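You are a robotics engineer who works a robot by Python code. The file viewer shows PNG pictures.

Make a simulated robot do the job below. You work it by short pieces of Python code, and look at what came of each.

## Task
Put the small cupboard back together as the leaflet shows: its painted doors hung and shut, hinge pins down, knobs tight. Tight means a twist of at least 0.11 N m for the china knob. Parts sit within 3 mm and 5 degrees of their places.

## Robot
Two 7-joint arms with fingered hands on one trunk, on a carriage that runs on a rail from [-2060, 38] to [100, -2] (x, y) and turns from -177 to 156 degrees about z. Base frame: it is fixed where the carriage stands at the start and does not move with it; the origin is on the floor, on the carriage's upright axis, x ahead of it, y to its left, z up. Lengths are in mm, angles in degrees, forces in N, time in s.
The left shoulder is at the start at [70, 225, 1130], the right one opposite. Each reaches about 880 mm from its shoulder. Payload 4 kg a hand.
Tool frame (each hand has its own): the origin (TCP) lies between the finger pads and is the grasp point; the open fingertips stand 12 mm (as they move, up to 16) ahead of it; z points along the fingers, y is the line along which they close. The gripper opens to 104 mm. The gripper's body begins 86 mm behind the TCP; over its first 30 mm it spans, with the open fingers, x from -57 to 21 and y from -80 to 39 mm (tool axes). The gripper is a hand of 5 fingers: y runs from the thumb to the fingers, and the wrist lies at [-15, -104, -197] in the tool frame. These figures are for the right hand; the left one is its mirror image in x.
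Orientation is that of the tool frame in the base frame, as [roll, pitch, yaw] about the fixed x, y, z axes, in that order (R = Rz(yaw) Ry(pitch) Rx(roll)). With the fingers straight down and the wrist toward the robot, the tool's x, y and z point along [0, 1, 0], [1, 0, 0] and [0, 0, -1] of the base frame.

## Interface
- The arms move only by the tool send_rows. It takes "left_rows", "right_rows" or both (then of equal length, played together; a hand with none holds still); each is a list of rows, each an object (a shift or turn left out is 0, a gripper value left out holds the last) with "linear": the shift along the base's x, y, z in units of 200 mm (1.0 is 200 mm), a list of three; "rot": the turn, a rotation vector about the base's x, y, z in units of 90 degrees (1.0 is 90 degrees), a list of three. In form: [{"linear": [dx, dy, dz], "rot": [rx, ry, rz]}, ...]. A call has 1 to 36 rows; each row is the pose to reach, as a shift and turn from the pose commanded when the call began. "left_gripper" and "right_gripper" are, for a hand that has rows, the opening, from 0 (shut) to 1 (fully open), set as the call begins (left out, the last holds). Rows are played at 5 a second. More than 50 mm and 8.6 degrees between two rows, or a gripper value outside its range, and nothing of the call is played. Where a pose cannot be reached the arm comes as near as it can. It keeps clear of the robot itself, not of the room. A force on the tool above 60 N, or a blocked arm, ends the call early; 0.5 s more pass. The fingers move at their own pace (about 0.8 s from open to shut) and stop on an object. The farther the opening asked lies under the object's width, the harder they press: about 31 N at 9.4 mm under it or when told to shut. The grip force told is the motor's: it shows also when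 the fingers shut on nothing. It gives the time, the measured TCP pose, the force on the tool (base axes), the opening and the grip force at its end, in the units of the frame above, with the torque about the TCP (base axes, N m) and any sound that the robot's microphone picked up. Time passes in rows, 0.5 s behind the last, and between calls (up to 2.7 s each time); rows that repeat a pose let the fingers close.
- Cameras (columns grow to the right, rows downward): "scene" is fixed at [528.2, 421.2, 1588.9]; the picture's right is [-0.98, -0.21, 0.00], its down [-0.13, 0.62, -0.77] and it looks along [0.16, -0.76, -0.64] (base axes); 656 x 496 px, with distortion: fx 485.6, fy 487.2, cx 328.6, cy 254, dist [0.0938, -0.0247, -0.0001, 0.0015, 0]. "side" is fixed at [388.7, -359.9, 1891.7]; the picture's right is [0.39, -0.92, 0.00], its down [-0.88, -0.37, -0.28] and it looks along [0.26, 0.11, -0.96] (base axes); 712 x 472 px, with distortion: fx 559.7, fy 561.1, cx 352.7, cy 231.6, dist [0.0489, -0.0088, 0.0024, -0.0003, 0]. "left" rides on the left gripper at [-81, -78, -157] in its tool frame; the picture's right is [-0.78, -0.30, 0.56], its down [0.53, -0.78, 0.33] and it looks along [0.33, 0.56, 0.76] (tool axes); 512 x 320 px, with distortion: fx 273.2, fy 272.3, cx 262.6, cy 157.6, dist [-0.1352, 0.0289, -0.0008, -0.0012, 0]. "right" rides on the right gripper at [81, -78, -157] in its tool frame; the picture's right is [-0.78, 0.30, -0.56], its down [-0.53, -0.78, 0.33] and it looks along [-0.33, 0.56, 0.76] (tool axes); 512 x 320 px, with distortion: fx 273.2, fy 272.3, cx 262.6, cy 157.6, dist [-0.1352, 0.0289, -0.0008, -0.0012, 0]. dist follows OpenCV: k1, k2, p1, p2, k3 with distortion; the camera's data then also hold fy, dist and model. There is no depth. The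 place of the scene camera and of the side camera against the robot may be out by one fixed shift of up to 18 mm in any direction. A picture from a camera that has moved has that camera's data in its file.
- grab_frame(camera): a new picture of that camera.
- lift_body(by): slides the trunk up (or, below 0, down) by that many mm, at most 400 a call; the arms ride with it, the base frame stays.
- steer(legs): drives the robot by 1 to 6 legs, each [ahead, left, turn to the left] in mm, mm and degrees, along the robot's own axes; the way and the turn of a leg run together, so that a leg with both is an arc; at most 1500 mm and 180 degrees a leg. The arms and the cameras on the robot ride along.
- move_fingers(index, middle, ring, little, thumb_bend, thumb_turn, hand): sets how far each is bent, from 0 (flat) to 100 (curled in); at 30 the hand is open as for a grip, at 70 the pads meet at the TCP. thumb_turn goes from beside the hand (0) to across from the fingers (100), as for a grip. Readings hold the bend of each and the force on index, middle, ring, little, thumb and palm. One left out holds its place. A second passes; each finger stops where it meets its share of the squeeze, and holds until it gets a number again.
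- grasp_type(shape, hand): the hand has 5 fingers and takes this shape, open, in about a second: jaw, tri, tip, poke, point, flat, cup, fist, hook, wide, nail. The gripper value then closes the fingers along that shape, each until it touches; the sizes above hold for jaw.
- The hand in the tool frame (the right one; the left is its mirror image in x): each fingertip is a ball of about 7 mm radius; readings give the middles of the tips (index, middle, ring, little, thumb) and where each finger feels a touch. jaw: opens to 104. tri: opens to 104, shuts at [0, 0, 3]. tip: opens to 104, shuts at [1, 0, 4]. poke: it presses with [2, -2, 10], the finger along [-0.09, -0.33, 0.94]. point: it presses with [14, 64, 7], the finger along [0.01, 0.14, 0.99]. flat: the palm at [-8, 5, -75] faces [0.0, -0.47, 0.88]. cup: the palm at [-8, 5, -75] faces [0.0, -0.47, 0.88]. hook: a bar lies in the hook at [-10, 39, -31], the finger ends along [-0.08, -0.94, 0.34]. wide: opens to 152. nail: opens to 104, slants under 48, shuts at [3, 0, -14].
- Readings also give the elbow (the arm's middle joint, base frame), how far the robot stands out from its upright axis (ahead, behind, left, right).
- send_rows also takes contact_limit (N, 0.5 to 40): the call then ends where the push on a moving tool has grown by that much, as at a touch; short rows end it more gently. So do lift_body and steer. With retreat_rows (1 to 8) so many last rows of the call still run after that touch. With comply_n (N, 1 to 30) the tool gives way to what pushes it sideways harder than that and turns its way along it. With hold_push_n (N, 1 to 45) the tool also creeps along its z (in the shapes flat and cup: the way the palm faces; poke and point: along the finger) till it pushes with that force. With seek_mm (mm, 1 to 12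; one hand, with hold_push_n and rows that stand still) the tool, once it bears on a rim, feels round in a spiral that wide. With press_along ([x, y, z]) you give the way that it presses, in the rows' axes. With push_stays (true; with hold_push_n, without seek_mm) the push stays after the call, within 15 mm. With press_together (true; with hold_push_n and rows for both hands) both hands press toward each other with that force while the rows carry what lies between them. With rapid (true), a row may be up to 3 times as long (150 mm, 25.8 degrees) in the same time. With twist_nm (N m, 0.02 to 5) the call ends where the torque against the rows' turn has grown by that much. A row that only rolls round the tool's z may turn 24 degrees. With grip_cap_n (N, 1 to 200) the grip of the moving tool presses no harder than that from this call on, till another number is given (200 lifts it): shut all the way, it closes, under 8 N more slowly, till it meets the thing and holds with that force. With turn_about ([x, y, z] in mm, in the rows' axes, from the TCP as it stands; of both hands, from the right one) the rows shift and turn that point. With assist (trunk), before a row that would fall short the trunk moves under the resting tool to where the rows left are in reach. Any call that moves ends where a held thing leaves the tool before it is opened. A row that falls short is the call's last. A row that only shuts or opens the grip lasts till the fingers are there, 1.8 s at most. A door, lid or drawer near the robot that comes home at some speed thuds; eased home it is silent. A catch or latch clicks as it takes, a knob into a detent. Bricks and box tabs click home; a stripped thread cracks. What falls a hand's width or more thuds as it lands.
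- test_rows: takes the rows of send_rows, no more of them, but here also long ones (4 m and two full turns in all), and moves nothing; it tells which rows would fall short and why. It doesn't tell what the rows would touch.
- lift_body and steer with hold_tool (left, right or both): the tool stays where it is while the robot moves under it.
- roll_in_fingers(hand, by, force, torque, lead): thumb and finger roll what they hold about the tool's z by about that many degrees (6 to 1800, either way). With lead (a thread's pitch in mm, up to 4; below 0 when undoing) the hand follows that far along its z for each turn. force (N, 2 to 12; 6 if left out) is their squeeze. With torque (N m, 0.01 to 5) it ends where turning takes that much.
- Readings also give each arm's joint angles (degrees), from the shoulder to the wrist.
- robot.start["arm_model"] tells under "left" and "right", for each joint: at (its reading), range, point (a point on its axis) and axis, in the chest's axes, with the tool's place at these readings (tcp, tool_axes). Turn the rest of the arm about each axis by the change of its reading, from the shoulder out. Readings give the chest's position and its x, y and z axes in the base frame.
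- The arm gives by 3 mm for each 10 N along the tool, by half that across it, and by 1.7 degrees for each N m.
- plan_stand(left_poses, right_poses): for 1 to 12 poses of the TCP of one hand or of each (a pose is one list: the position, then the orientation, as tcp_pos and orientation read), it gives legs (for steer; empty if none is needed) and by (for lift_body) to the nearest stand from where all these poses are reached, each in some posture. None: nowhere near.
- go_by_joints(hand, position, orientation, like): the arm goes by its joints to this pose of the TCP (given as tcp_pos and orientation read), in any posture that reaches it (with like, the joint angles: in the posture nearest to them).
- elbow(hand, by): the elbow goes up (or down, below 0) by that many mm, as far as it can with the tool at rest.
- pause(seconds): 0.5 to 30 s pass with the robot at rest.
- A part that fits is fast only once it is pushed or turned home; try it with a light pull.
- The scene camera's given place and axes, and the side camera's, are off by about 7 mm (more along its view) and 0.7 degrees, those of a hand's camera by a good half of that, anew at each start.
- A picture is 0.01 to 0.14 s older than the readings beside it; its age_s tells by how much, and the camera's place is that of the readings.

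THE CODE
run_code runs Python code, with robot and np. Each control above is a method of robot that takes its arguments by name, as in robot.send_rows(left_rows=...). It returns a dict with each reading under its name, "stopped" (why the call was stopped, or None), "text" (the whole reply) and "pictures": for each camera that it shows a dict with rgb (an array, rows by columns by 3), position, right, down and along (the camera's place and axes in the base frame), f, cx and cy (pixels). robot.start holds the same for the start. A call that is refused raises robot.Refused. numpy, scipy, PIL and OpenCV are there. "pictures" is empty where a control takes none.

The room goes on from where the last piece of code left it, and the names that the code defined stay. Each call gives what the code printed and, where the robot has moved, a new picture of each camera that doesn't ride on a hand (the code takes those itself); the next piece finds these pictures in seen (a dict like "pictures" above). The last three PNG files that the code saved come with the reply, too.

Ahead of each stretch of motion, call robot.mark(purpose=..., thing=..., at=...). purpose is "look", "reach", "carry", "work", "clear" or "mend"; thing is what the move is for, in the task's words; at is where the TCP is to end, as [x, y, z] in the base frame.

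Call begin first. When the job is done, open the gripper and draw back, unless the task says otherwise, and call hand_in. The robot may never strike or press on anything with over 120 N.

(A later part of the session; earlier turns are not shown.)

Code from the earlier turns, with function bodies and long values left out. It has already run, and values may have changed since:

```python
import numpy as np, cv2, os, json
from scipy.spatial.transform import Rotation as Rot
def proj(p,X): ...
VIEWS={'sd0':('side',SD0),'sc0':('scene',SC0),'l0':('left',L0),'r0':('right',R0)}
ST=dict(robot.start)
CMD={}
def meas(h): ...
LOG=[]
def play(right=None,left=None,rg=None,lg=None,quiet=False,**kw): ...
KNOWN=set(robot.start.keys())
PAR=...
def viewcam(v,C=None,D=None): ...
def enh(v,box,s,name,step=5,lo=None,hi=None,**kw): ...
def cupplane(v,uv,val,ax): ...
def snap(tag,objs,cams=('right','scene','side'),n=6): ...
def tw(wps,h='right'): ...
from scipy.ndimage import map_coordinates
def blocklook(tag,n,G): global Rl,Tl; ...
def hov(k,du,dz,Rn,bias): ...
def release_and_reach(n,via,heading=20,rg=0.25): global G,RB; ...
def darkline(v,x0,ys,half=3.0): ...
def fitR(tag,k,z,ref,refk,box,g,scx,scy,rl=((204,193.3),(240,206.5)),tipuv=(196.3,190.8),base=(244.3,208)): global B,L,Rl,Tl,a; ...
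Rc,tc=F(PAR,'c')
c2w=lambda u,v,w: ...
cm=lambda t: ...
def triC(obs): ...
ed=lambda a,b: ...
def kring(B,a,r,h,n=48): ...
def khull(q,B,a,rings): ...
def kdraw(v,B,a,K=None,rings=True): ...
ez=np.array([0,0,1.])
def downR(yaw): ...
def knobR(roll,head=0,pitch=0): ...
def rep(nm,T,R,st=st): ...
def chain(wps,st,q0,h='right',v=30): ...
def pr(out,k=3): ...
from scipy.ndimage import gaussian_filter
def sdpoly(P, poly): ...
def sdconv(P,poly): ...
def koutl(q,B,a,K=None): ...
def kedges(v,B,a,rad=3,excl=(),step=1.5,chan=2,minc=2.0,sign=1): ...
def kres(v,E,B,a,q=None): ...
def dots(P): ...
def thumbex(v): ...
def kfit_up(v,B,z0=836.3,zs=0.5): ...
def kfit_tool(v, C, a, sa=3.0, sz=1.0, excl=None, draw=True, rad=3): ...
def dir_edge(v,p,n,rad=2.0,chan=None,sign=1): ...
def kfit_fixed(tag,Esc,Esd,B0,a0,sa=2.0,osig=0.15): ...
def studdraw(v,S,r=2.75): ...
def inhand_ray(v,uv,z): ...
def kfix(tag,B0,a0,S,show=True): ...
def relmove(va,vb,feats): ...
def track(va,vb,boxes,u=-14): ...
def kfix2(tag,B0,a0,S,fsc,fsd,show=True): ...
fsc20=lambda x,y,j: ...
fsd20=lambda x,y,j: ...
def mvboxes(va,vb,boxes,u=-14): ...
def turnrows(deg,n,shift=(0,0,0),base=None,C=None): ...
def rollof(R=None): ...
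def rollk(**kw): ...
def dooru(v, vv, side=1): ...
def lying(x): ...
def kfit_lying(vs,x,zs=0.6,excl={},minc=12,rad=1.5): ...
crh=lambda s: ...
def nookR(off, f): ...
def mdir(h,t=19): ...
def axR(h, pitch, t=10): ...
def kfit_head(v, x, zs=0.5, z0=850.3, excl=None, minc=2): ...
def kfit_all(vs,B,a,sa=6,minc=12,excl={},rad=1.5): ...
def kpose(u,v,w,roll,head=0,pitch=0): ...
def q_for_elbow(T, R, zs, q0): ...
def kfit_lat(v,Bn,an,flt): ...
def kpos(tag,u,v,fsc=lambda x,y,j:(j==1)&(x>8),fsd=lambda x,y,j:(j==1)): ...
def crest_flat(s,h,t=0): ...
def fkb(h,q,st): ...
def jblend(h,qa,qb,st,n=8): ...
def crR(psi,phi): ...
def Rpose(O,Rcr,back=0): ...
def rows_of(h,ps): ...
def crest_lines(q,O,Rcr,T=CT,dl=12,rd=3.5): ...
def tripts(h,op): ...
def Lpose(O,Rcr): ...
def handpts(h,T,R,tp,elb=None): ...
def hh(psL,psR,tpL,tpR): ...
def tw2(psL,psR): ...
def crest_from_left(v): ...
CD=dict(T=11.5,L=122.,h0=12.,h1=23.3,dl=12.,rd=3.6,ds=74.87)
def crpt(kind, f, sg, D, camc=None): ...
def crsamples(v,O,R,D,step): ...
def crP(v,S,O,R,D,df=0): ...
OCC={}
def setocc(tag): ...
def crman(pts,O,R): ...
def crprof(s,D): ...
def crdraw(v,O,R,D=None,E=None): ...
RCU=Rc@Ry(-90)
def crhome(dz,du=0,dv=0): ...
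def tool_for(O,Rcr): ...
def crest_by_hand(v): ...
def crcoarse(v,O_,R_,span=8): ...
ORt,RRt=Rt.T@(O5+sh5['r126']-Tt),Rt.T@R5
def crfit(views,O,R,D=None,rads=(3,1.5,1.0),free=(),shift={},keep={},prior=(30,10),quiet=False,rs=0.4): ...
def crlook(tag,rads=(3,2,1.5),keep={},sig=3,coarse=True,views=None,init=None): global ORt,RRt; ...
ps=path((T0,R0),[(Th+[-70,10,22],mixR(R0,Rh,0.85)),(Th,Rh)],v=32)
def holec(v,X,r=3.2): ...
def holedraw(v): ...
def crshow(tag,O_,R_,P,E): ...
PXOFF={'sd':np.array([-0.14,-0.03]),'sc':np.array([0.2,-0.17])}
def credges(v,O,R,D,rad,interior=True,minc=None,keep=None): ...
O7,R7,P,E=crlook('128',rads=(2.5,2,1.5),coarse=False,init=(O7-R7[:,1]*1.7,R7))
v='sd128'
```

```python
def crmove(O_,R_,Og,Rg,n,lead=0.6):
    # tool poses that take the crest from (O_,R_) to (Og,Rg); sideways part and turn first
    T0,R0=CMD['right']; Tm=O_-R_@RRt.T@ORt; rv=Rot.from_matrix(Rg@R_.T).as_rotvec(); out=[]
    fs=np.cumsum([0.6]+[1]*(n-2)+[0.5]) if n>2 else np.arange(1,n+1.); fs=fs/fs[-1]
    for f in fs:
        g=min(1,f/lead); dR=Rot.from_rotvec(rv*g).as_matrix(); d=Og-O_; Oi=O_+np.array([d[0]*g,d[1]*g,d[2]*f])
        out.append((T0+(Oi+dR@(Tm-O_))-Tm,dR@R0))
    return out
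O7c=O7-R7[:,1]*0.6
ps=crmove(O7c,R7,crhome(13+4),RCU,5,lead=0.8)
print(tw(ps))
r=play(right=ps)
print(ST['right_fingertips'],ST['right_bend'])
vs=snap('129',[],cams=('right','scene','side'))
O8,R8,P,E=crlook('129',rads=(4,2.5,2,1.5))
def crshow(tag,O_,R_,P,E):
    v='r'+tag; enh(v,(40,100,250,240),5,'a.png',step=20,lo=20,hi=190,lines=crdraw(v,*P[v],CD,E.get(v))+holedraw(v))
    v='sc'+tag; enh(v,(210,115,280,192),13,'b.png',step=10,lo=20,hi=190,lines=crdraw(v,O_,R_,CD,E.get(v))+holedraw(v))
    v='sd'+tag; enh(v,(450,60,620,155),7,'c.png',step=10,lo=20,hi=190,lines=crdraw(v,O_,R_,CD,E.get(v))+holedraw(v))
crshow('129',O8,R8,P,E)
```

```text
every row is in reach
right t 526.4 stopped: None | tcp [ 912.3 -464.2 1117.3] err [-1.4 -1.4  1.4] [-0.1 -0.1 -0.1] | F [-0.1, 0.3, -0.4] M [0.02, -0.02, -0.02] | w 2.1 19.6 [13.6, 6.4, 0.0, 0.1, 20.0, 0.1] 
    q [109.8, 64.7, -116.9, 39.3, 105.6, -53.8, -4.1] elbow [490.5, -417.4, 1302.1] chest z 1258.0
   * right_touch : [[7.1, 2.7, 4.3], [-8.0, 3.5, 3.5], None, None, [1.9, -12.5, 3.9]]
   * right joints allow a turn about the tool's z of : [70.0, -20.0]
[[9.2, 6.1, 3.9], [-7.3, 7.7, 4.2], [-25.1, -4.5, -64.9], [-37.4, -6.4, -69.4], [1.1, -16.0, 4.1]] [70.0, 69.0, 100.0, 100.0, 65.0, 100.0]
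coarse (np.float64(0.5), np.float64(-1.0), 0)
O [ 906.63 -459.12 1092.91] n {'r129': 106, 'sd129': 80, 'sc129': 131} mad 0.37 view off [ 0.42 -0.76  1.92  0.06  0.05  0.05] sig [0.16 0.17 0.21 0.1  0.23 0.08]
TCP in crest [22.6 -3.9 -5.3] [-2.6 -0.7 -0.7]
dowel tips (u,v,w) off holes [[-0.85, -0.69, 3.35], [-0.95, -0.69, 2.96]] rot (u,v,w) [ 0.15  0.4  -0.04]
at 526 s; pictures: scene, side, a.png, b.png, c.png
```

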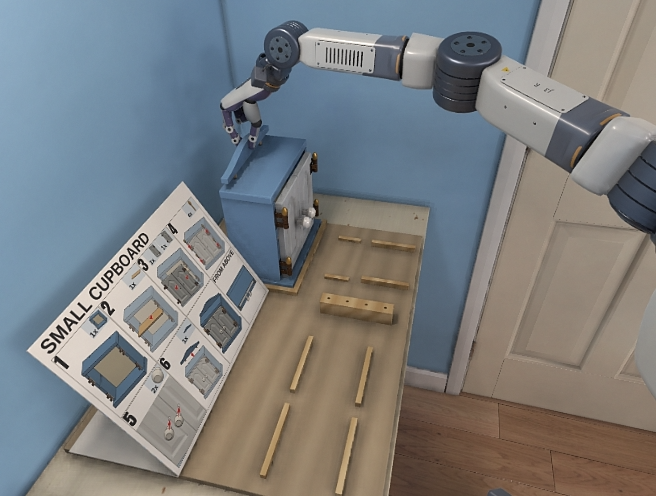

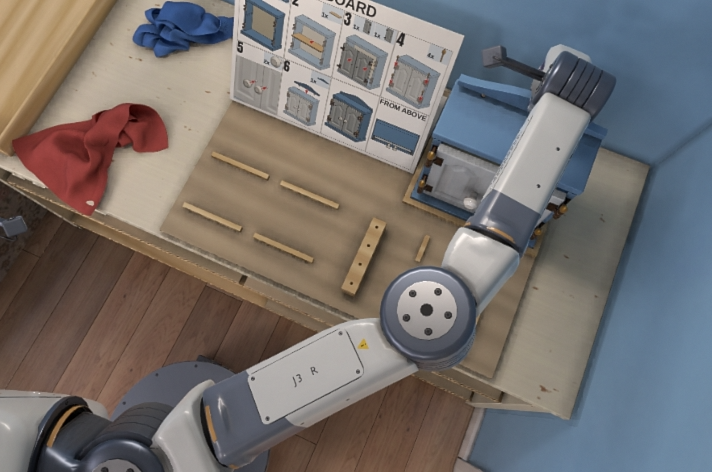

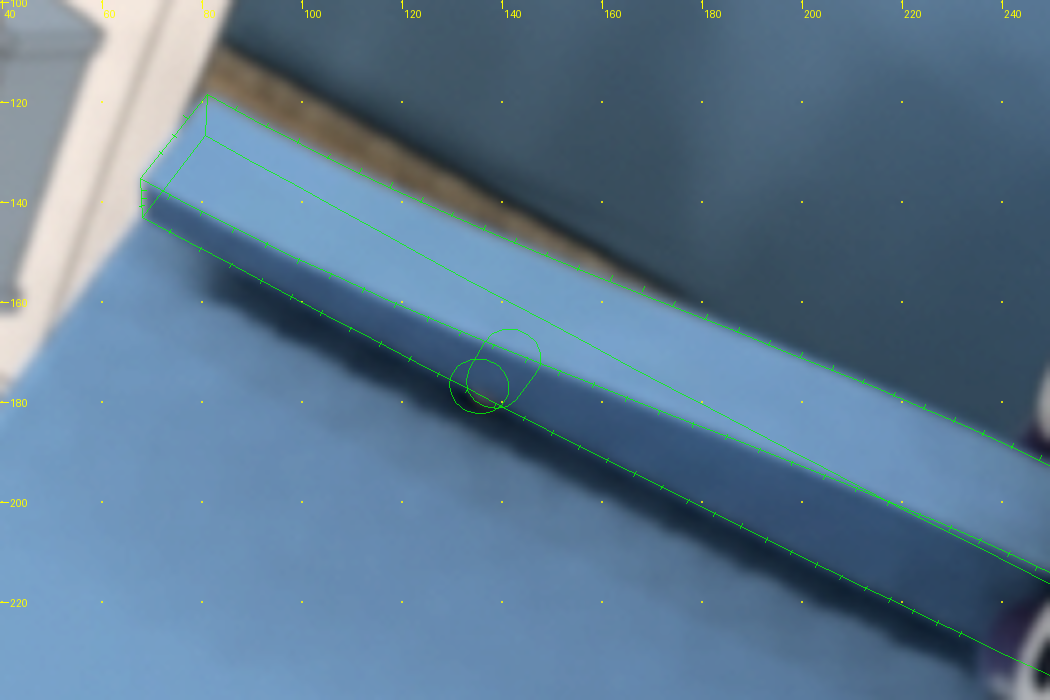

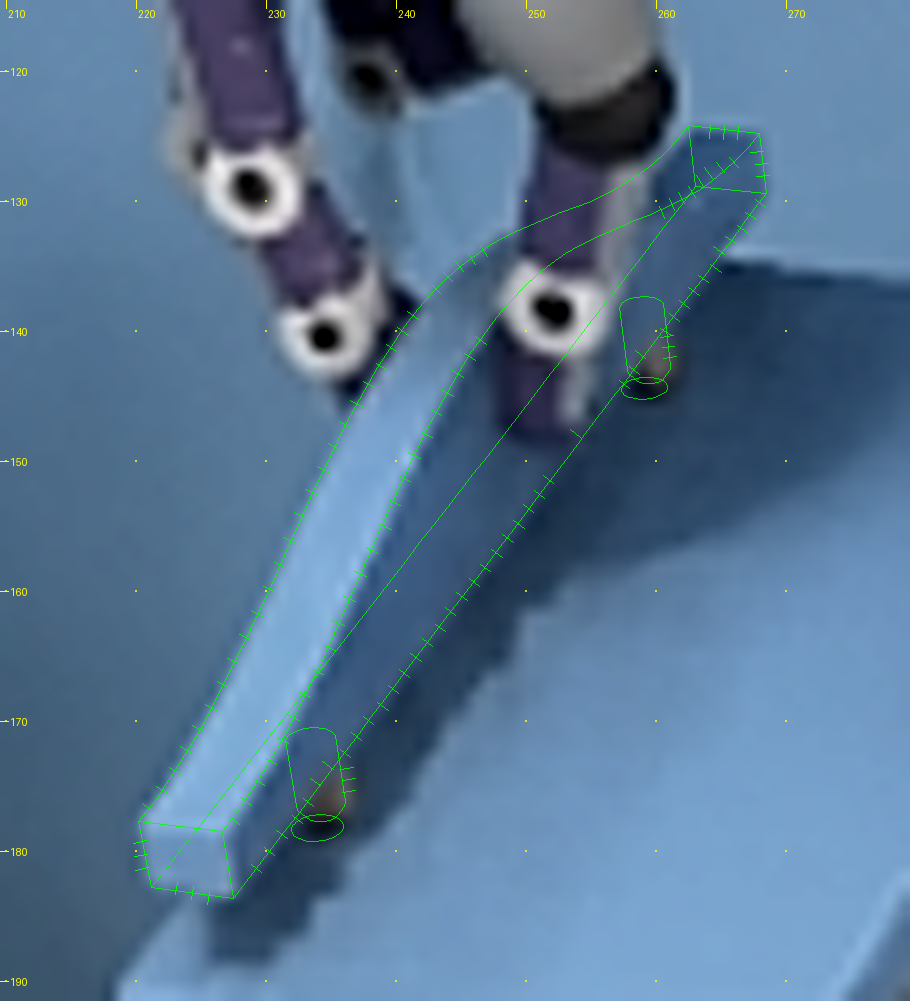

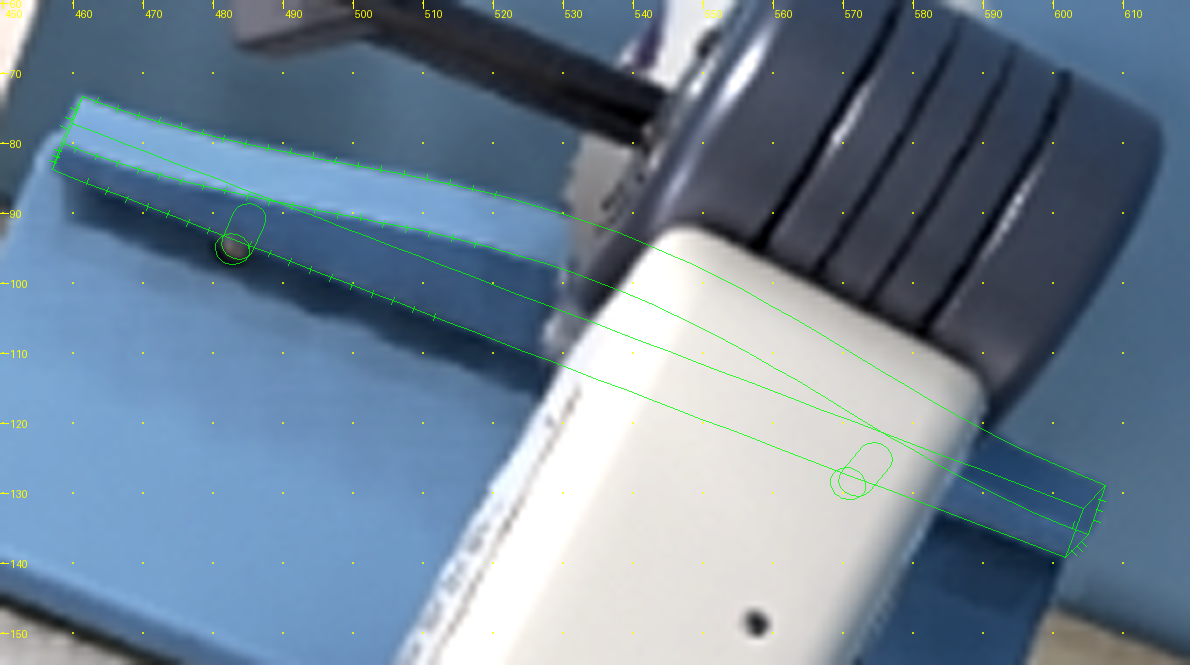

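```python
T0,R0=CMD['right']; Tpre=meas('right')[0]; lat=Rc@np.array([0.7,0.5,0])
ps=[(T0+lat+[0,0,-z],R0) for z in (0.8,2,3.5,5,7,9,11,13,15,16.5)]
robot.mark(purpose='work',thing='crest',at=ps[-1][0].round().tolist())
r=play(right=ps,contact_limit=4)
print('moved',Rc.T@(meas('right')[0]-Tpre),ST['right_fingertips'])
vs=snap('130',[],cams=('right','scene','side'))
O9,R9,P,E=crlook('130',rads=(4,2.5,2,1.5)); print(cm('130'))
crshow('130',O9,R9,P,E)
```

```text
right t 528.1 stopped: stopped in row 6 (right hand): the force on the tool changed by as much as was asked; the commanded pose now lies on the row's line, as far along as the tool got | tcp [ 913.  -461.6 1112.9] err [-1.4  0.7 13.5] [-0.1 -0.  -0.1] | F [0.0, -0.1, -0.8] M [-0.02, 0.02, 0.0] | w 2.1 19.5 [13.5, 6.7, 0.0, 0.0, 20.1, 0.0] 
    q [109.0, 64.6, -116.5, 39.3, 105.5, -53.4, -3.9] elbow [489.5, -418.8, 1300.7] chest z 1259.3
   * right_touch : [[7.2, 2.4, 3.6], [-8.5, 2.3, 4.3], None, None, [1.6, -11.9, 3.9]]
   * right joints allow a turn about the tool's z of : [70.0, -20.0]
   * stopped in row 6 (right hand) : the force on the tool changed by as much as was asked; the commanded pose now lies on the row's line, as far along as the tool got
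moved [ 0.6530186   2.61219576 -4.4       ] [[8.3, 7.0, 3.4], [-7.3, 7.7, 4.2], [-25.1, -4.5, -64.9], [-37.4, -6.4, -69.4], [-0.2, -15.8, 4.0]]
coarse (np.float64(0.0), np.float64(1.0), 0)
O [ 907.39 -457.71 1088.46] n {'r130': 106, 'sd130': 69, 'sc130': 131} mad 0.33 view off [0.05 0.14 1.78 0.09 0.06 0.01] sig [0.16 0.24 0.21 0.09 0.23 0.07]
TCP in crest [22.5 -3.8 -5.2] [-2.6 -0.9 -1.8]
dowel tips (u,v,w) off holes [[-0.1, 0.49, -2.49], [-0.31, 0.51, -0.1]] rot (u,v,w) [-0.91  0.62 -0.09]
Traceback (most recent call last):
  File "code287", line 7, in <module>
    O9,R9,P,E=crlook('130',rads=(4,2.5,2,1.5)); print(cm('130'))
                                                      ~~^^^^^^^
  File "code161", line 1, in <lambda>
    cm=lambda t: cupmoved(VIEWS['sd'+t][1]['rgb'],VIEWS['sc'+t][1]['rgb'])
                 ~~~~~~~~^^^^^^^^^^^^^^^^^^^^^^^^^^^^^^^^^^^^^^^^^^^^^^^^^
  File "code40", line 6, in cupmoved
    return [shift(SD0['rgb'],sd_,(470,85,495,105)),shift(SD0['rgb'],sd_,(560,118,582,140)),shift(SC0['rgb'],sc_,(225,168,245,188))]
            ~~~~~^^^^^^^^^^^^^^^^^^^^^^^^^^^^^^^^^
  File "code40", line 4, in shift
    W=np.eye(2,3,dtype=np.float32); cc,W=cv2.findTransformECC(A,B,W,cv2.MOTION_TRANSLATION,(3,100,1e-6),None,1); return W[:,2].round(2),round(cc,3)
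                                         ~~~~~~~~~~~~~~~~~~~~^^^^^^^^^^^^^^^^^^^^^^^^^^^^^^^^^^^^^^^^^^^^^^^^^^
cv2.error: OpenCV(4.12.0) /io/opencv/modules/video/src/ecc.cpp:589: error: (-7:Iterations do not converge) The algorithm stopped before its convergence. The correlation is going to be minimized. Images may be uncorrelated or non-overlapped in function 'findTransformECC'
at 528 s; pictures: scene, side
```

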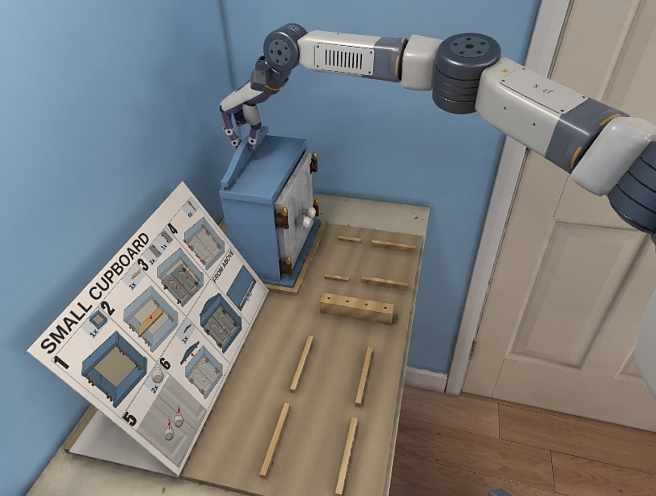

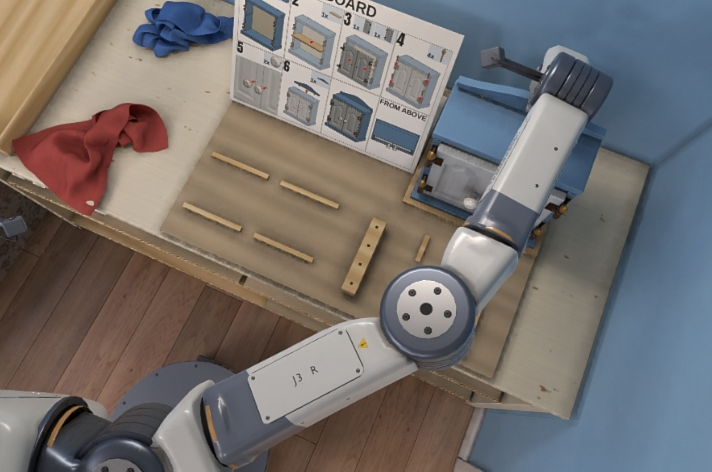

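```python
crshow('130',O9,R9,P,E)
v='sc130'; enh(v,(220,132,270,188),18,'b.png',step=10,lo=10,hi=130)
v='sd130'; enh(v,(462,75,505,105),22,'c.png',step=10,lo=10,hi=150)
```

```text
at 528 s; pictures: a.png, b.png, c.png
```

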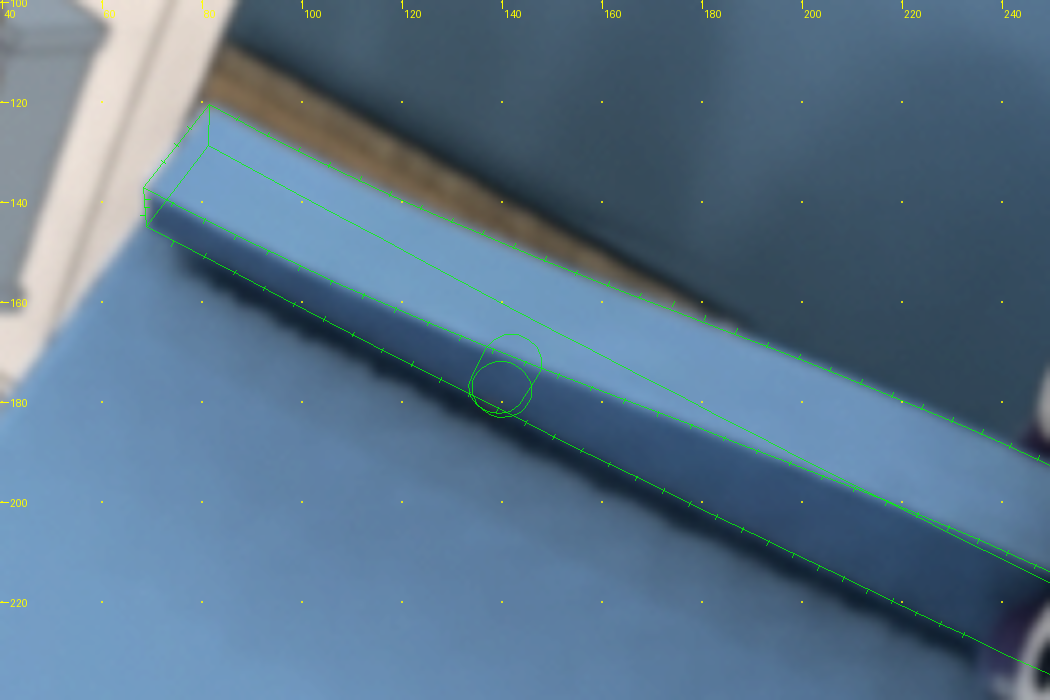

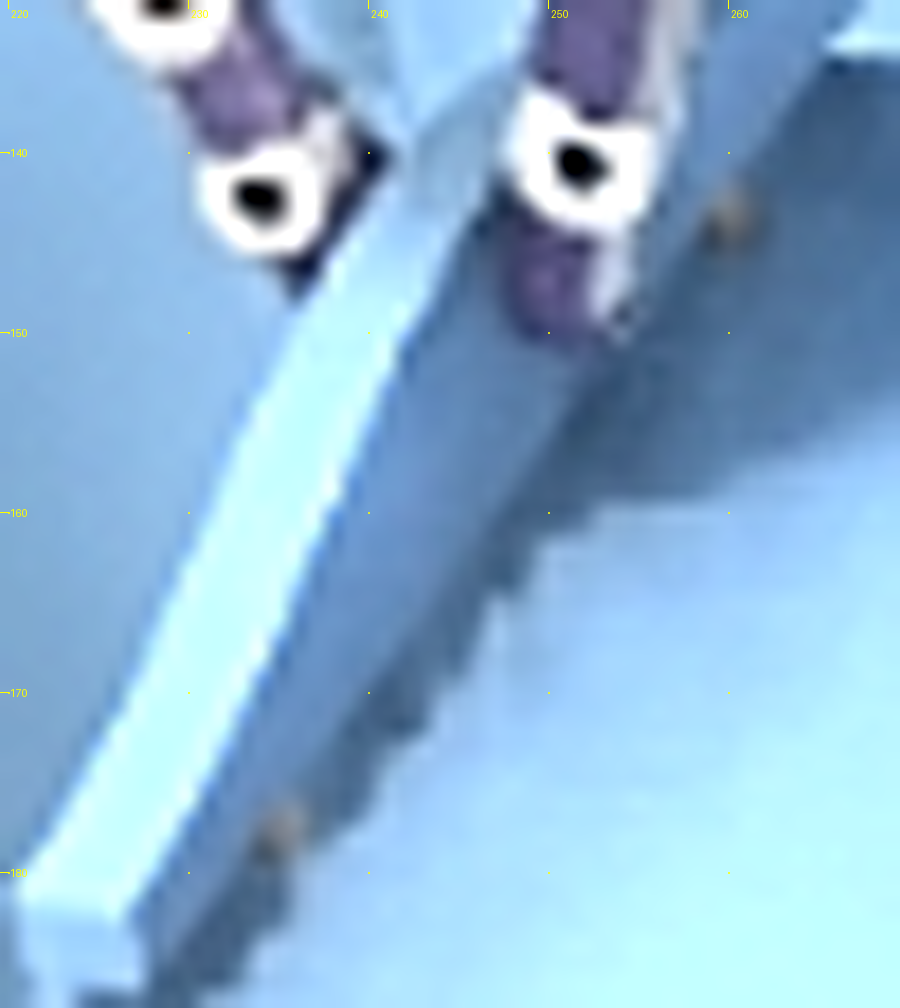

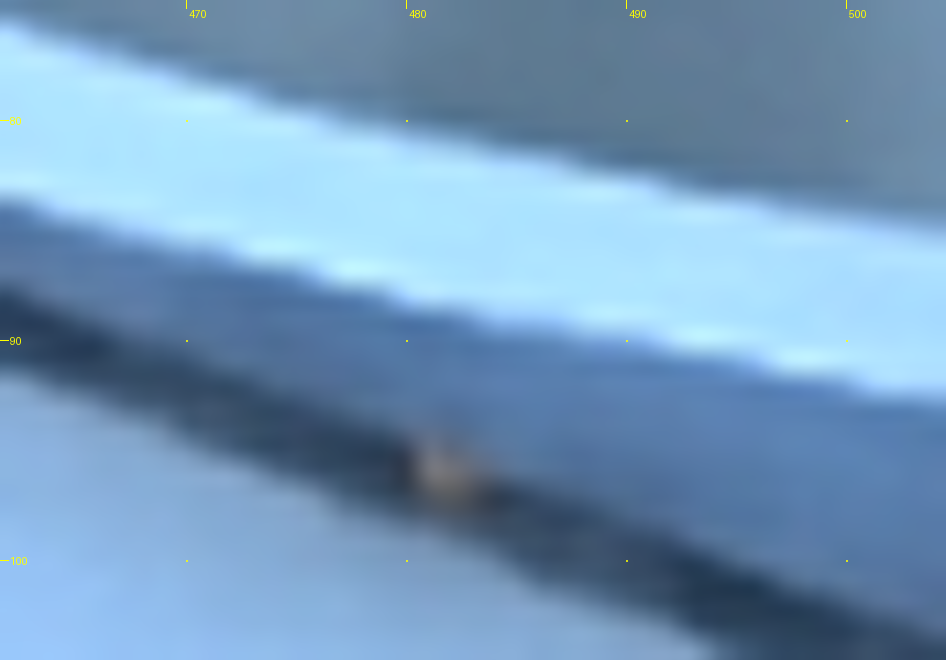

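```python
T0,R0=CMD['right']; Tpre=meas('right')[0]
robot.mark(purpose='work',thing='crest',at=(Tpre-[0,0,10]).round().tolist())
r=play(right=[(T0,R0)]*8,hold_push_n=10)
print('moved',Rc.T@(meas('right')[0]-Tpre),ST['right_fingertips'])
vs=snap('131',[],cams=('right','scene','side'))
O9,R9,P,E=crlook('131',rads=(4,2.5,2,1.5))
crshow('131',O9,R9,P,E)
print([dooru('sd131',v) for v in (15,30,60)])
```

```text
right t 529.8 stopped: None | tcp [ 913.7 -461.7 1102.1] err [  0.7  -0.1 -10.8] [ 0.1 -0.5 -0.2] | F [-1.3, -3.5, 9.7] M [-0.04, 0.02, -0.03] | w 3.1 19.6 [15.1, 7.1, 0.0, 0.0, 22.7, 0.0] 
    q [107.4, 65.1, -115.9, 40.2, 105.5, -51.6, -3.3] elbow [492.6, -418.0, 1298.9] chest z 1258.3
   * left_mean force : [-0.07, 0.11, 0.04]
   * right_mean force : [-0.61, -2.51, 4.22]
   * right_touch : [[8.2, 2.4, 4.4], [-8.2, 3.6, 3.6], None, None, [-0.3, -11.0, 3.5]]
   * right joints allow a turn about the tool's z of : [70.0, -20.0]
moved [  0.70168887  -0.08736553 -10.8       ] [[8.3, 7.0, 3.4], [-7.3, 7.7, 4.2], [-25.1, -4.5, -64.9], [-37.4, -6.4, -69.4], [-0.8, -15.4, 2.3]]
coarse (np.float64(0.5), np.float64(-2.0), 0)
O [ 907.21 -457.92 1078.43] n {'r131': 97, 'sd131': 69, 'sc131': 112} mad 0.47 view off [ 0.39 -0.17  2.08  0.12 -0.03 -0.11] sig [0.27 0.16 0.38 0.2  0.25 0.13]
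TCP in crest [22. -3. -5.] [-2.8 -1.1 -0.9]
dowel tips (u,v,w) off holes [[-0.42, 0.49, -11.29], [-0.26, 0.49, -11.37]] rot (u,v,w) [0.03 0.42 0.06]
[np.float64(-15.2), np.float64(-15.1), np.float64(-15.2)]
at 530 s; pictures: scene, side, a.png, b.png, c.png
```

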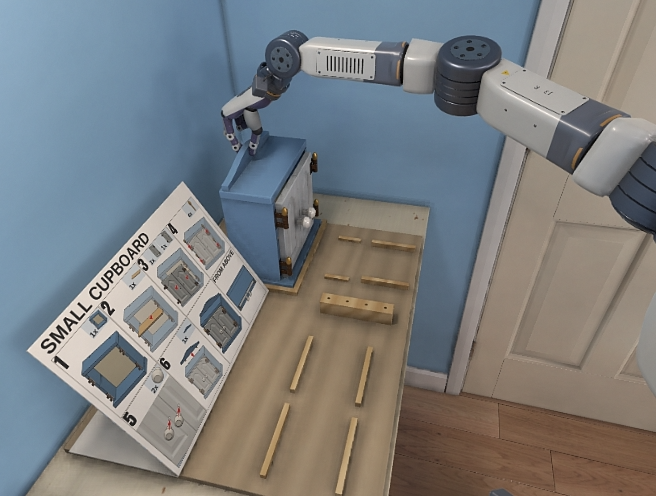

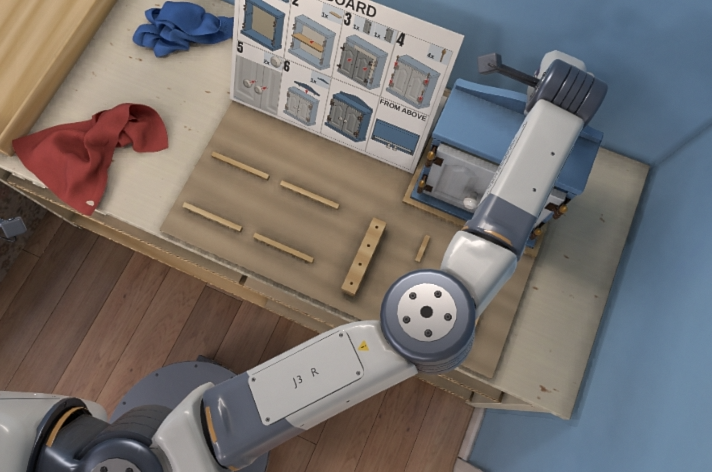

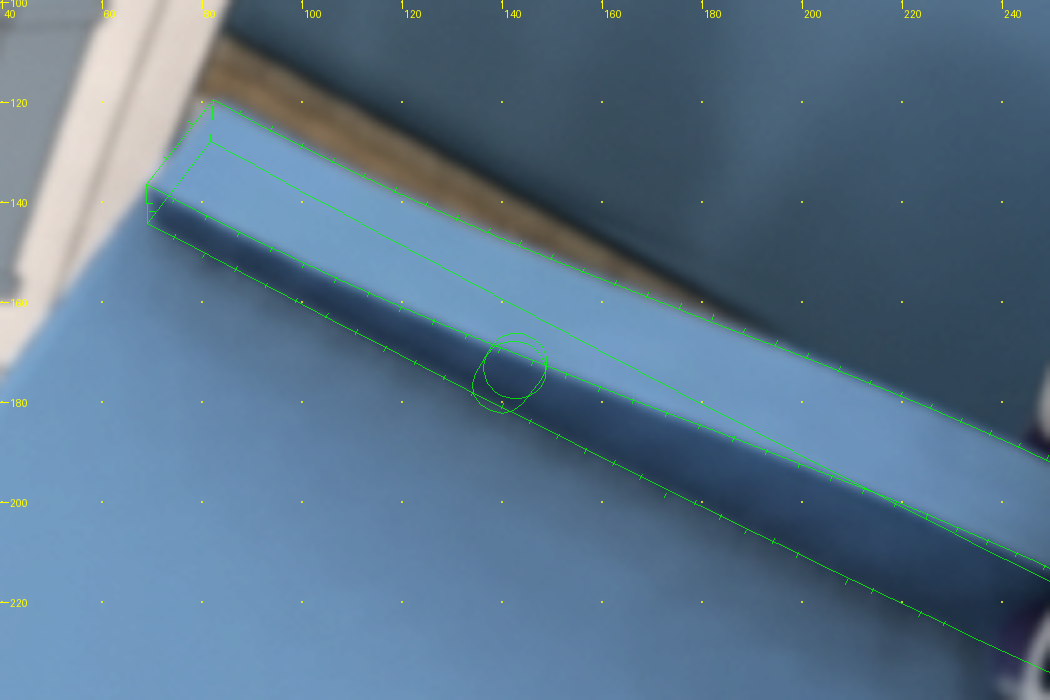

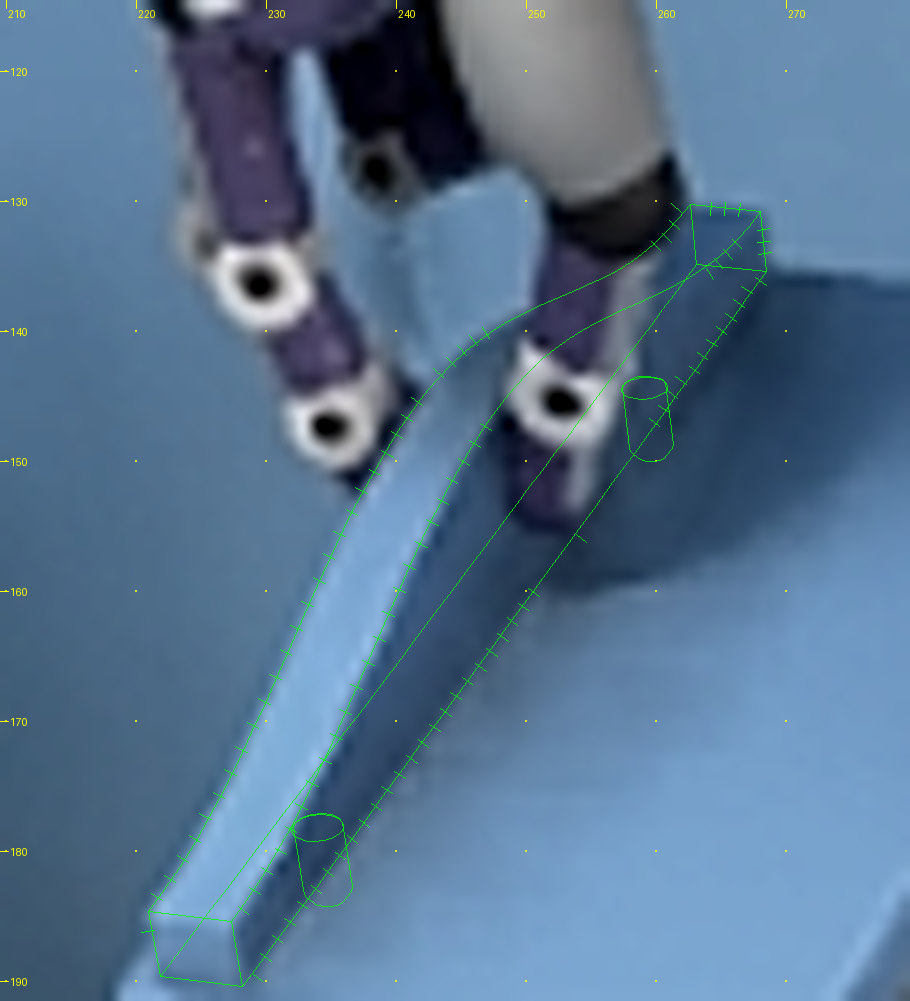

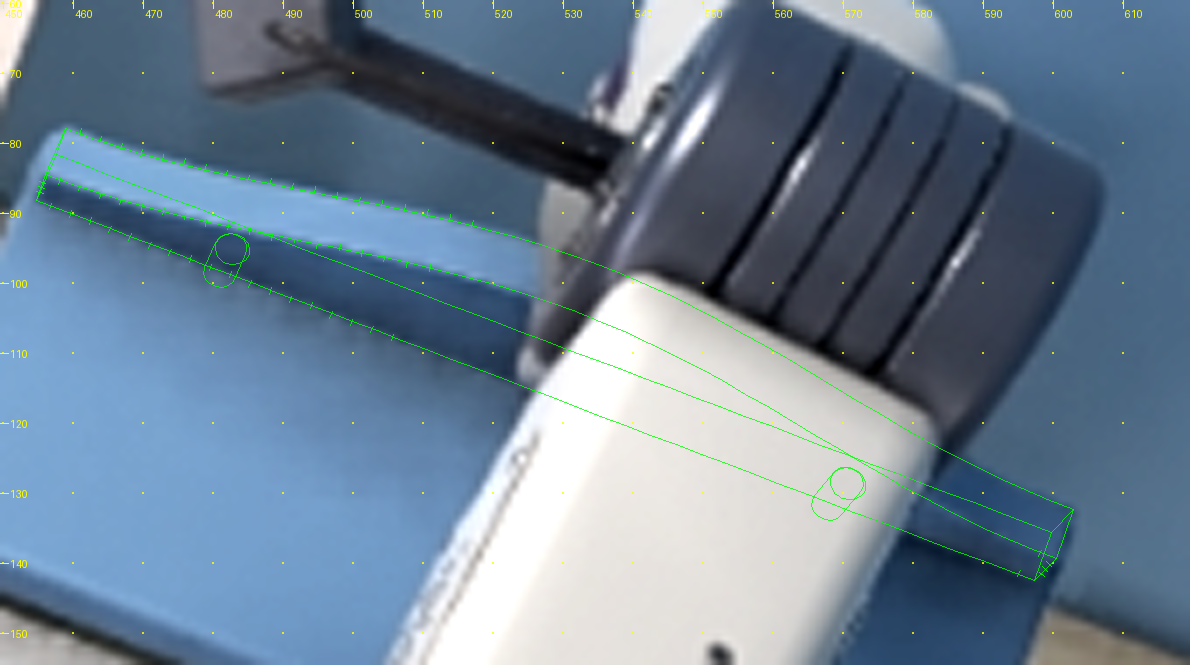

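```python
T0,R0=CMD['right']; Tpre=meas('right')[0]
r=play(right=[(T0+Rc@[-0.2,-0.6,0],R0)]*8,hold_push_n=22,rg=0,grip_cap_n=30)
print('moved',Rc.T@(meas('right')[0]-Tpre),ST['right_fingertips'])
vs=snap('132',[],cams=('right','scene','side'))
O9,R9,P,E=crlook('132',rads=(2.5,2,1.5),coarse=False,init=(O9,R9))
print([dooru('sd132',v) for v in (15,30,60)])
print(r['text'][-400:])
```

```text
right t 531.7 stopped: None | tcp [ 913.2 -461.2 1100.3] err [-0.3  1.1 -1.8] [ 0.2 -0.4 -0.1] | F [1.4, -6.7, 22.0] M [0.02, 0.07, -0.05] | w 2.0 30.2 [18.9, 16.4, 0.0, 0.1, 34.4, 0.0] 
    q [106.7, 65.2, -115.4, 40.0, 105.7, -51.0, -3.4] elbow [490.0, -416.0, 1297.1] chest z 1258.3
   * left_mean force : [0.07, -0.03, -0.03]
   * right_mean force : [-0.26, -5.04, 18.99]
   * right_touch : [[8.2, 3.3, 3.7], [-8.1, 2.8, 3.7], None, None, [-0.7, -11.5, 2.6]]
   * right joints allow a turn about the tool's z of : [70.0, -20.0]
moved [-0.50893177  0.49090575 -1.8       ] [[8.3, 7.0, 3.4], [-7.2, 7.4, 2.6], [-25.1, -4.5, -64.9], [-37.4, -6.4, -69.4], [-1.2, -14.5, 3.0]]
O [ 907.97 -457.76 1077.31] n {'r132': 97, 'sd132': 71, 'sc132': 121} mad 0.51 view off [ 0.1  -0.13  2.8   0.11  0.06  0.02] sig [0.18 0.16 0.23 0.11 0.25 0.08]
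TCP in crest [21.4 -3.3 -4.5] [-2.6 -1.3 -1.7]
dowel tips (u,v,w) off holes [[0.87, 0.52, -13.28], [0.05, 0.53, -11.62]] rot (u,v,w) [-0.63  0.2  -0.32]
[np.float64(-15.2), np.float64(-15.1), np.float64(-15.2)]
6.7, 65.2, -115.4, 40.0, 105.7, -51.0, -3.4]
right_elbow: [490.0, -416.0, 1297.1]
right joints allow a turn about the tool's z of: [70.0, -20.0]
trunk travel left (down, up): [-753.0, 187.0]
robot x, y, heading: [102.6, -2.8, 20.2]
stands out: [649.0, 2262.0, 981.0, 779.0]
chest position: [94.5, -0.7, 1258.3]
chest axes: [[0.9384, 0.3455, 0.0029], [-0.3455, 0.9384, -0.002], [-0.0035, 0.0009, 1.0]]
at 532 s; pictures: scene, side
```

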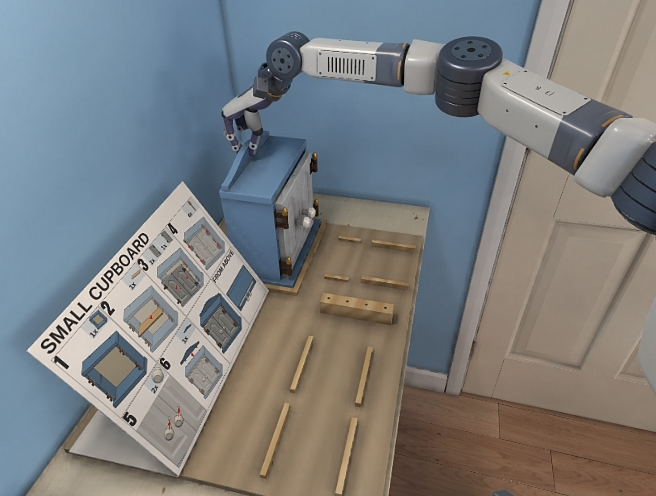

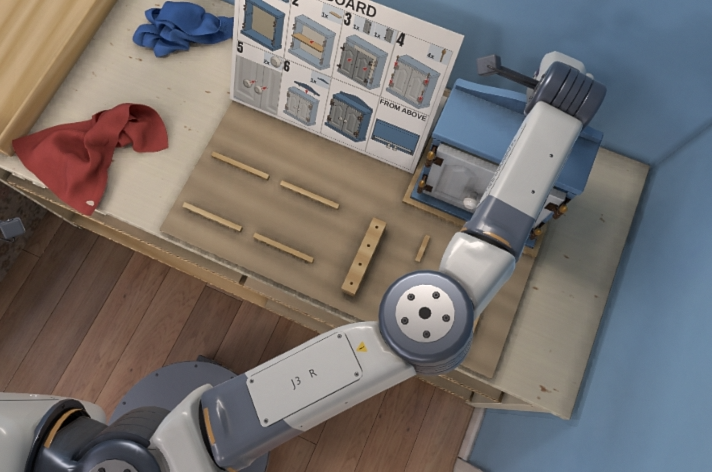

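```python
g=robot.grab_frame(camera='right'); print({k:v for k,v in g.items() if k not in('pictures','text')}); print(g['text'][:600])
L=[l for l in LOG if 'right_ft_force' in l]
for l in L[-4:]: print(l['time'],l['right_tcp_pos'],l['right_ft_force'],l.get('stopped'))
print(r['text'][:200]); print([k for k in r if k not in KNOWN])
```

```text
{'stopped': None, 'taken': ''}
taken
526.4 [912.3, -464.2, 1117.3] [-0.1, 0.3, -0.4] None
528.1 [913.0, -461.6, 1112.9] [0.0, -0.1, -0.8] stopped in row 6 (right hand): the force on the tool changed by as much as was asked; the commanded pose now lies on the row's line, as far along as the tool got
529.8 [913.7, -461.7, 1102.1] [-1.3, -3.5, 9.7] None
531.7 [913.2, -461.2, 1100.3] [1.4, -6.7, 22.0] None
time: 531.7
left_tcp_pos: [556.2, 303.4, 1197.3]
left_orientation: [89.6, 0.1, 105.9]
left_ft_force: [0.6, 0.5, -0.5]
left_mean force: [0.07, -0.03, -0.03]
left_moment: [0.04, 0.01, 0.01]
left_grip_wi
['left_mean force', 'right_mean force', 'right_touch', "right joints allow a turn about the tool's z of"]
at 532 s; pictures: none, as the robot has not moved
```

```python
T0,R0=CMD['right']; Tpre=meas('right')[0]
robot.mark(purpose='work',thing='crest',at=(Tpre+[0,0,3]).round().tolist())
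r=play(right=[(T0+[0,-0.3,1.5],R0)]*3)
print('moved',Rc.T@(meas('right')[0]-Tpre),ST['right_fingertips'])
```

```text
right t 532.4 stopped: None | tcp [ 913.2 -461.3 1100.5] err [ 0.   0.2 -1.3] [0.1 0.1 0. ] | F [-0.5, -4.3, 18.9] M [0.05, 0.08, -0.08] | w 2.0 29.8 [18.2, 15.8, 0.0, 0.1, 34.2, 0.0] 
    q [106.7, 65.2, -115.3, 40.0, 105.6, -51.2, -3.5] elbow [490.0, -416.0, 1297.1] chest z 1258.2
   * left_mean force : [0.38, 0.0, 0.12]
   * right_mean force : [-0.07, -4.98, 19.46]
   * right_touch : [[7.7, 2.8, 3.9], [-7.5, 3.2, 3.4], None, None, [-0.7, -11.2, 2.9]]
   * right joints allow a turn about the tool's z of : [70.0, -20.0]
moved [ 0.0018026  -0.09998375  0.2       ] [[9.2, 7.0, 3.7], [-6.8, 7.3, 3.2], [-25.1, -4.5, -64.9], [-37.4, -6.4, -69.4], [-1.2, -14.5, 3.0]]
at 532 s; pictures: scene, side
```

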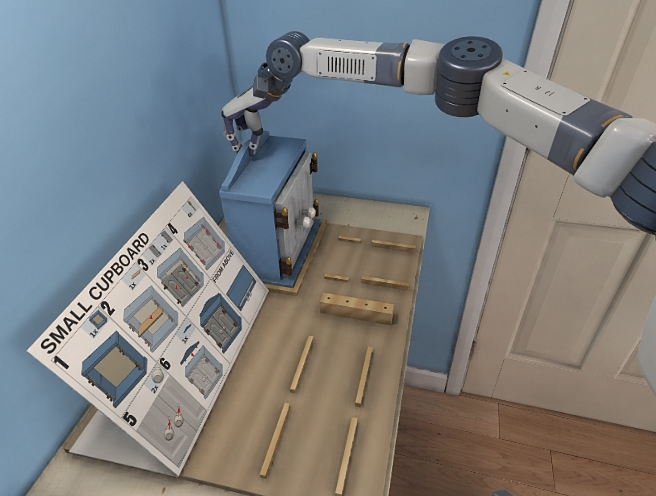

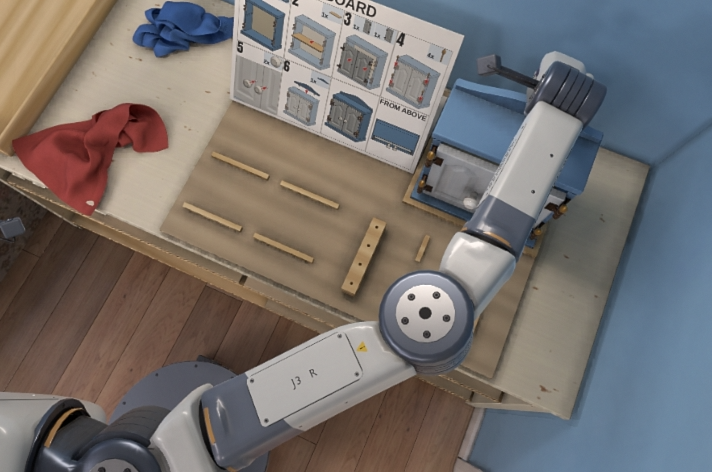

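```python
T0,R0=CMD['right']; Tpre=meas('right')[0]
r=play(right=[(T0+[0,-0.2,z],R0) for z in (3,6,8.5,10,11,11,11)])
print('moved',Rc.T@(meas('right')[0]-Tpre),ST['right_fingertips'])
vs=snap('133',[],cams=('right','scene','side'))
O9,R9,P,E=crlook('133',rads=(2.5,2,1.5),coarse=False,init=(O9,R9))
print([dooru('sd133',v) for v in (15,30,60)])
```

```text
right t 533.9 stopped: None | tcp [ 911.9 -460.3 1101.3] err [ -1.3   1.4 -11.5] [0.  0.7 0.2] | F [-1.3, -1.7, 4.1] M [0.0, 0.01, -0.03] | w 2.0 30.4 [16.9, 14.2, 0.0, 0.0, 32.7, 0.0] 
    q [107.2, 65.2, -115.1, 40.1, 105.0, -52.1, -3.3] elbow [487.0, -417.7, 1295.3] chest z 1258.3
   * left_mean force : [0.06, -0.47, -0.15]
   * right_mean force : [-1.56, -1.45, 4.42]
   * right_touch : [[7.9, 2.9, 3.8], [-8.6, 2.5, 3.0], None, None, [-1.3, -10.2, 3.6]]
   * right joints allow a turn about the tool's z of : [70.0, -20.0]
moved [-1.3178148   0.97640369  0.8       ] [[8.4, 5.6, 4.1], [-7.2, 7.2, 3.7], [-25.1, -4.5, -64.9], [-37.4, -6.4, -69.4], [-1.2, -14.5, 3.0]]
O [ 908.19 -457.82 1077.27] n {'r133': 99, 'sd133': 70, 'sc133': 121} mad 0.52 view off [-1.16 -0.11  2.03  0.1   0.05  0.05] sig [0.18 0.16 0.23 0.11 0.25 0.08]
TCP in crest [22.4 -3.7 -4.4] [-2.6 -0.9 -1.7]
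dowel tips (u,v,w) off holes [[1.01, 0.46, -13.33], [0.26, 0.47, -11.64]] rot (u,v,w) [-0.65  0.43 -0.29]
[np.float64(-15.1), np.float64(-15.0), np.float64(-15.2)]
at 534 s; pictures: scene, side
```

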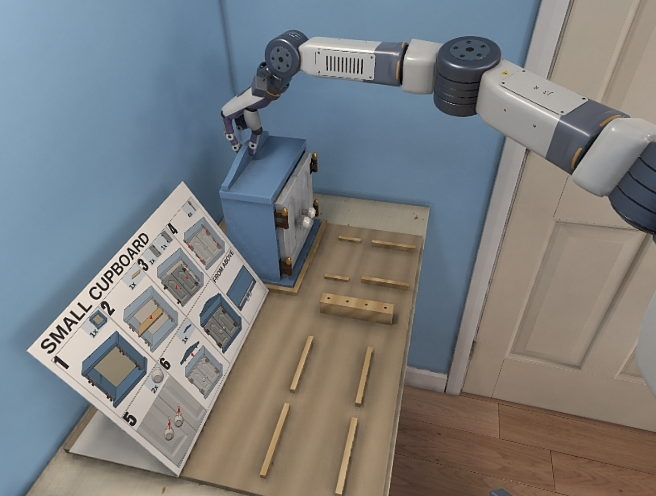

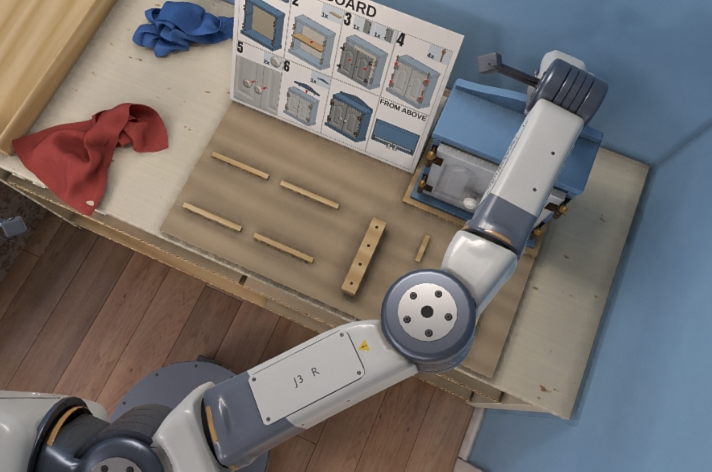

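```python
T0,R0=CMD['right']; Tpre=meas('right')[0]
r=play(right=[(T0+[-0.9*z/6,-0.2,z],R0) for z in (2.5,4.5,6,6,6)])
print('moved',Rc.T@(meas('right')[0]-Tpre),ST['right_fingertips'])
vs=snap('134',[],cams=('right','scene','side'))
O10,R10,P,E=crlook('134',rads=(2.5,2,1.5),coarse=False,init=(O9,R9))
print([dooru('sd134',v) for v in (15,30,60)])
crshow('134',O10,R10,P,E)
```

```text
right t 535.2 stopped: None | tcp [ 913.8 -461.9 1104.3] err [ 2.8 -1.4 -3. ] [-0.2  0.  -0. ] | F [-0.2, 0.1, -0.2] M [-0.01, -0.01, -0.05] | w 2.0 30.0 [16.5, 14.4, 0.1, 0.1, 31.0, 0.0] 
    q [107.8, 65.3, -115.1, 40.5, 104.4, -52.7, -3.0] elbow [490.0, -419.8, 1296.7] chest z 1258.5
   * left_mean force : [0.18, -0.02, 0.25]
   * right_mean force : [0.29, -0.19, -0.41]
   * right_touch : [[8.4, 2.6, 3.5], [-8.0, 4.1, 2.1], None, None, [0.0, -11.7, 3.0]]
   * right joints allow a turn about the tool's z of : [70.0, -20.0]
moved [ 1.92853292 -1.56549058  3.        ] [[7.9, 7.7, 4.4], [-7.5, 7.7, 3.9], [-25.1, -4.5, -64.9], [-37.4, -6.4, -69.4], [-1.2, -14.5, 3.0]]
O [ 907.63 -457.82 1080.04] n {'r134': 80, 'sd134': 64, 'sc134': 117} mad 0.55 view off [-0.05  0.15  1.32  0.23  0.19 -0.43] sig [0.18 0.18 0.23 0.11 0.27 0.08]
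TCP in crest [23.7 -4.  -4.9] [-1.9 -2.4 -2.7]
dowel tips (u,v,w) off holes [[0.21, 0.16, -12.15], [-0.67, 0.24, -7.27]] rot (u,v,w) [-1.86  1.9  -0.37]
[np.float64(-15.2), np.float64(-15.0), np.float64(-15.2)]
at 535 s; pictures: scene, side, a.png, b.png, c.png
```

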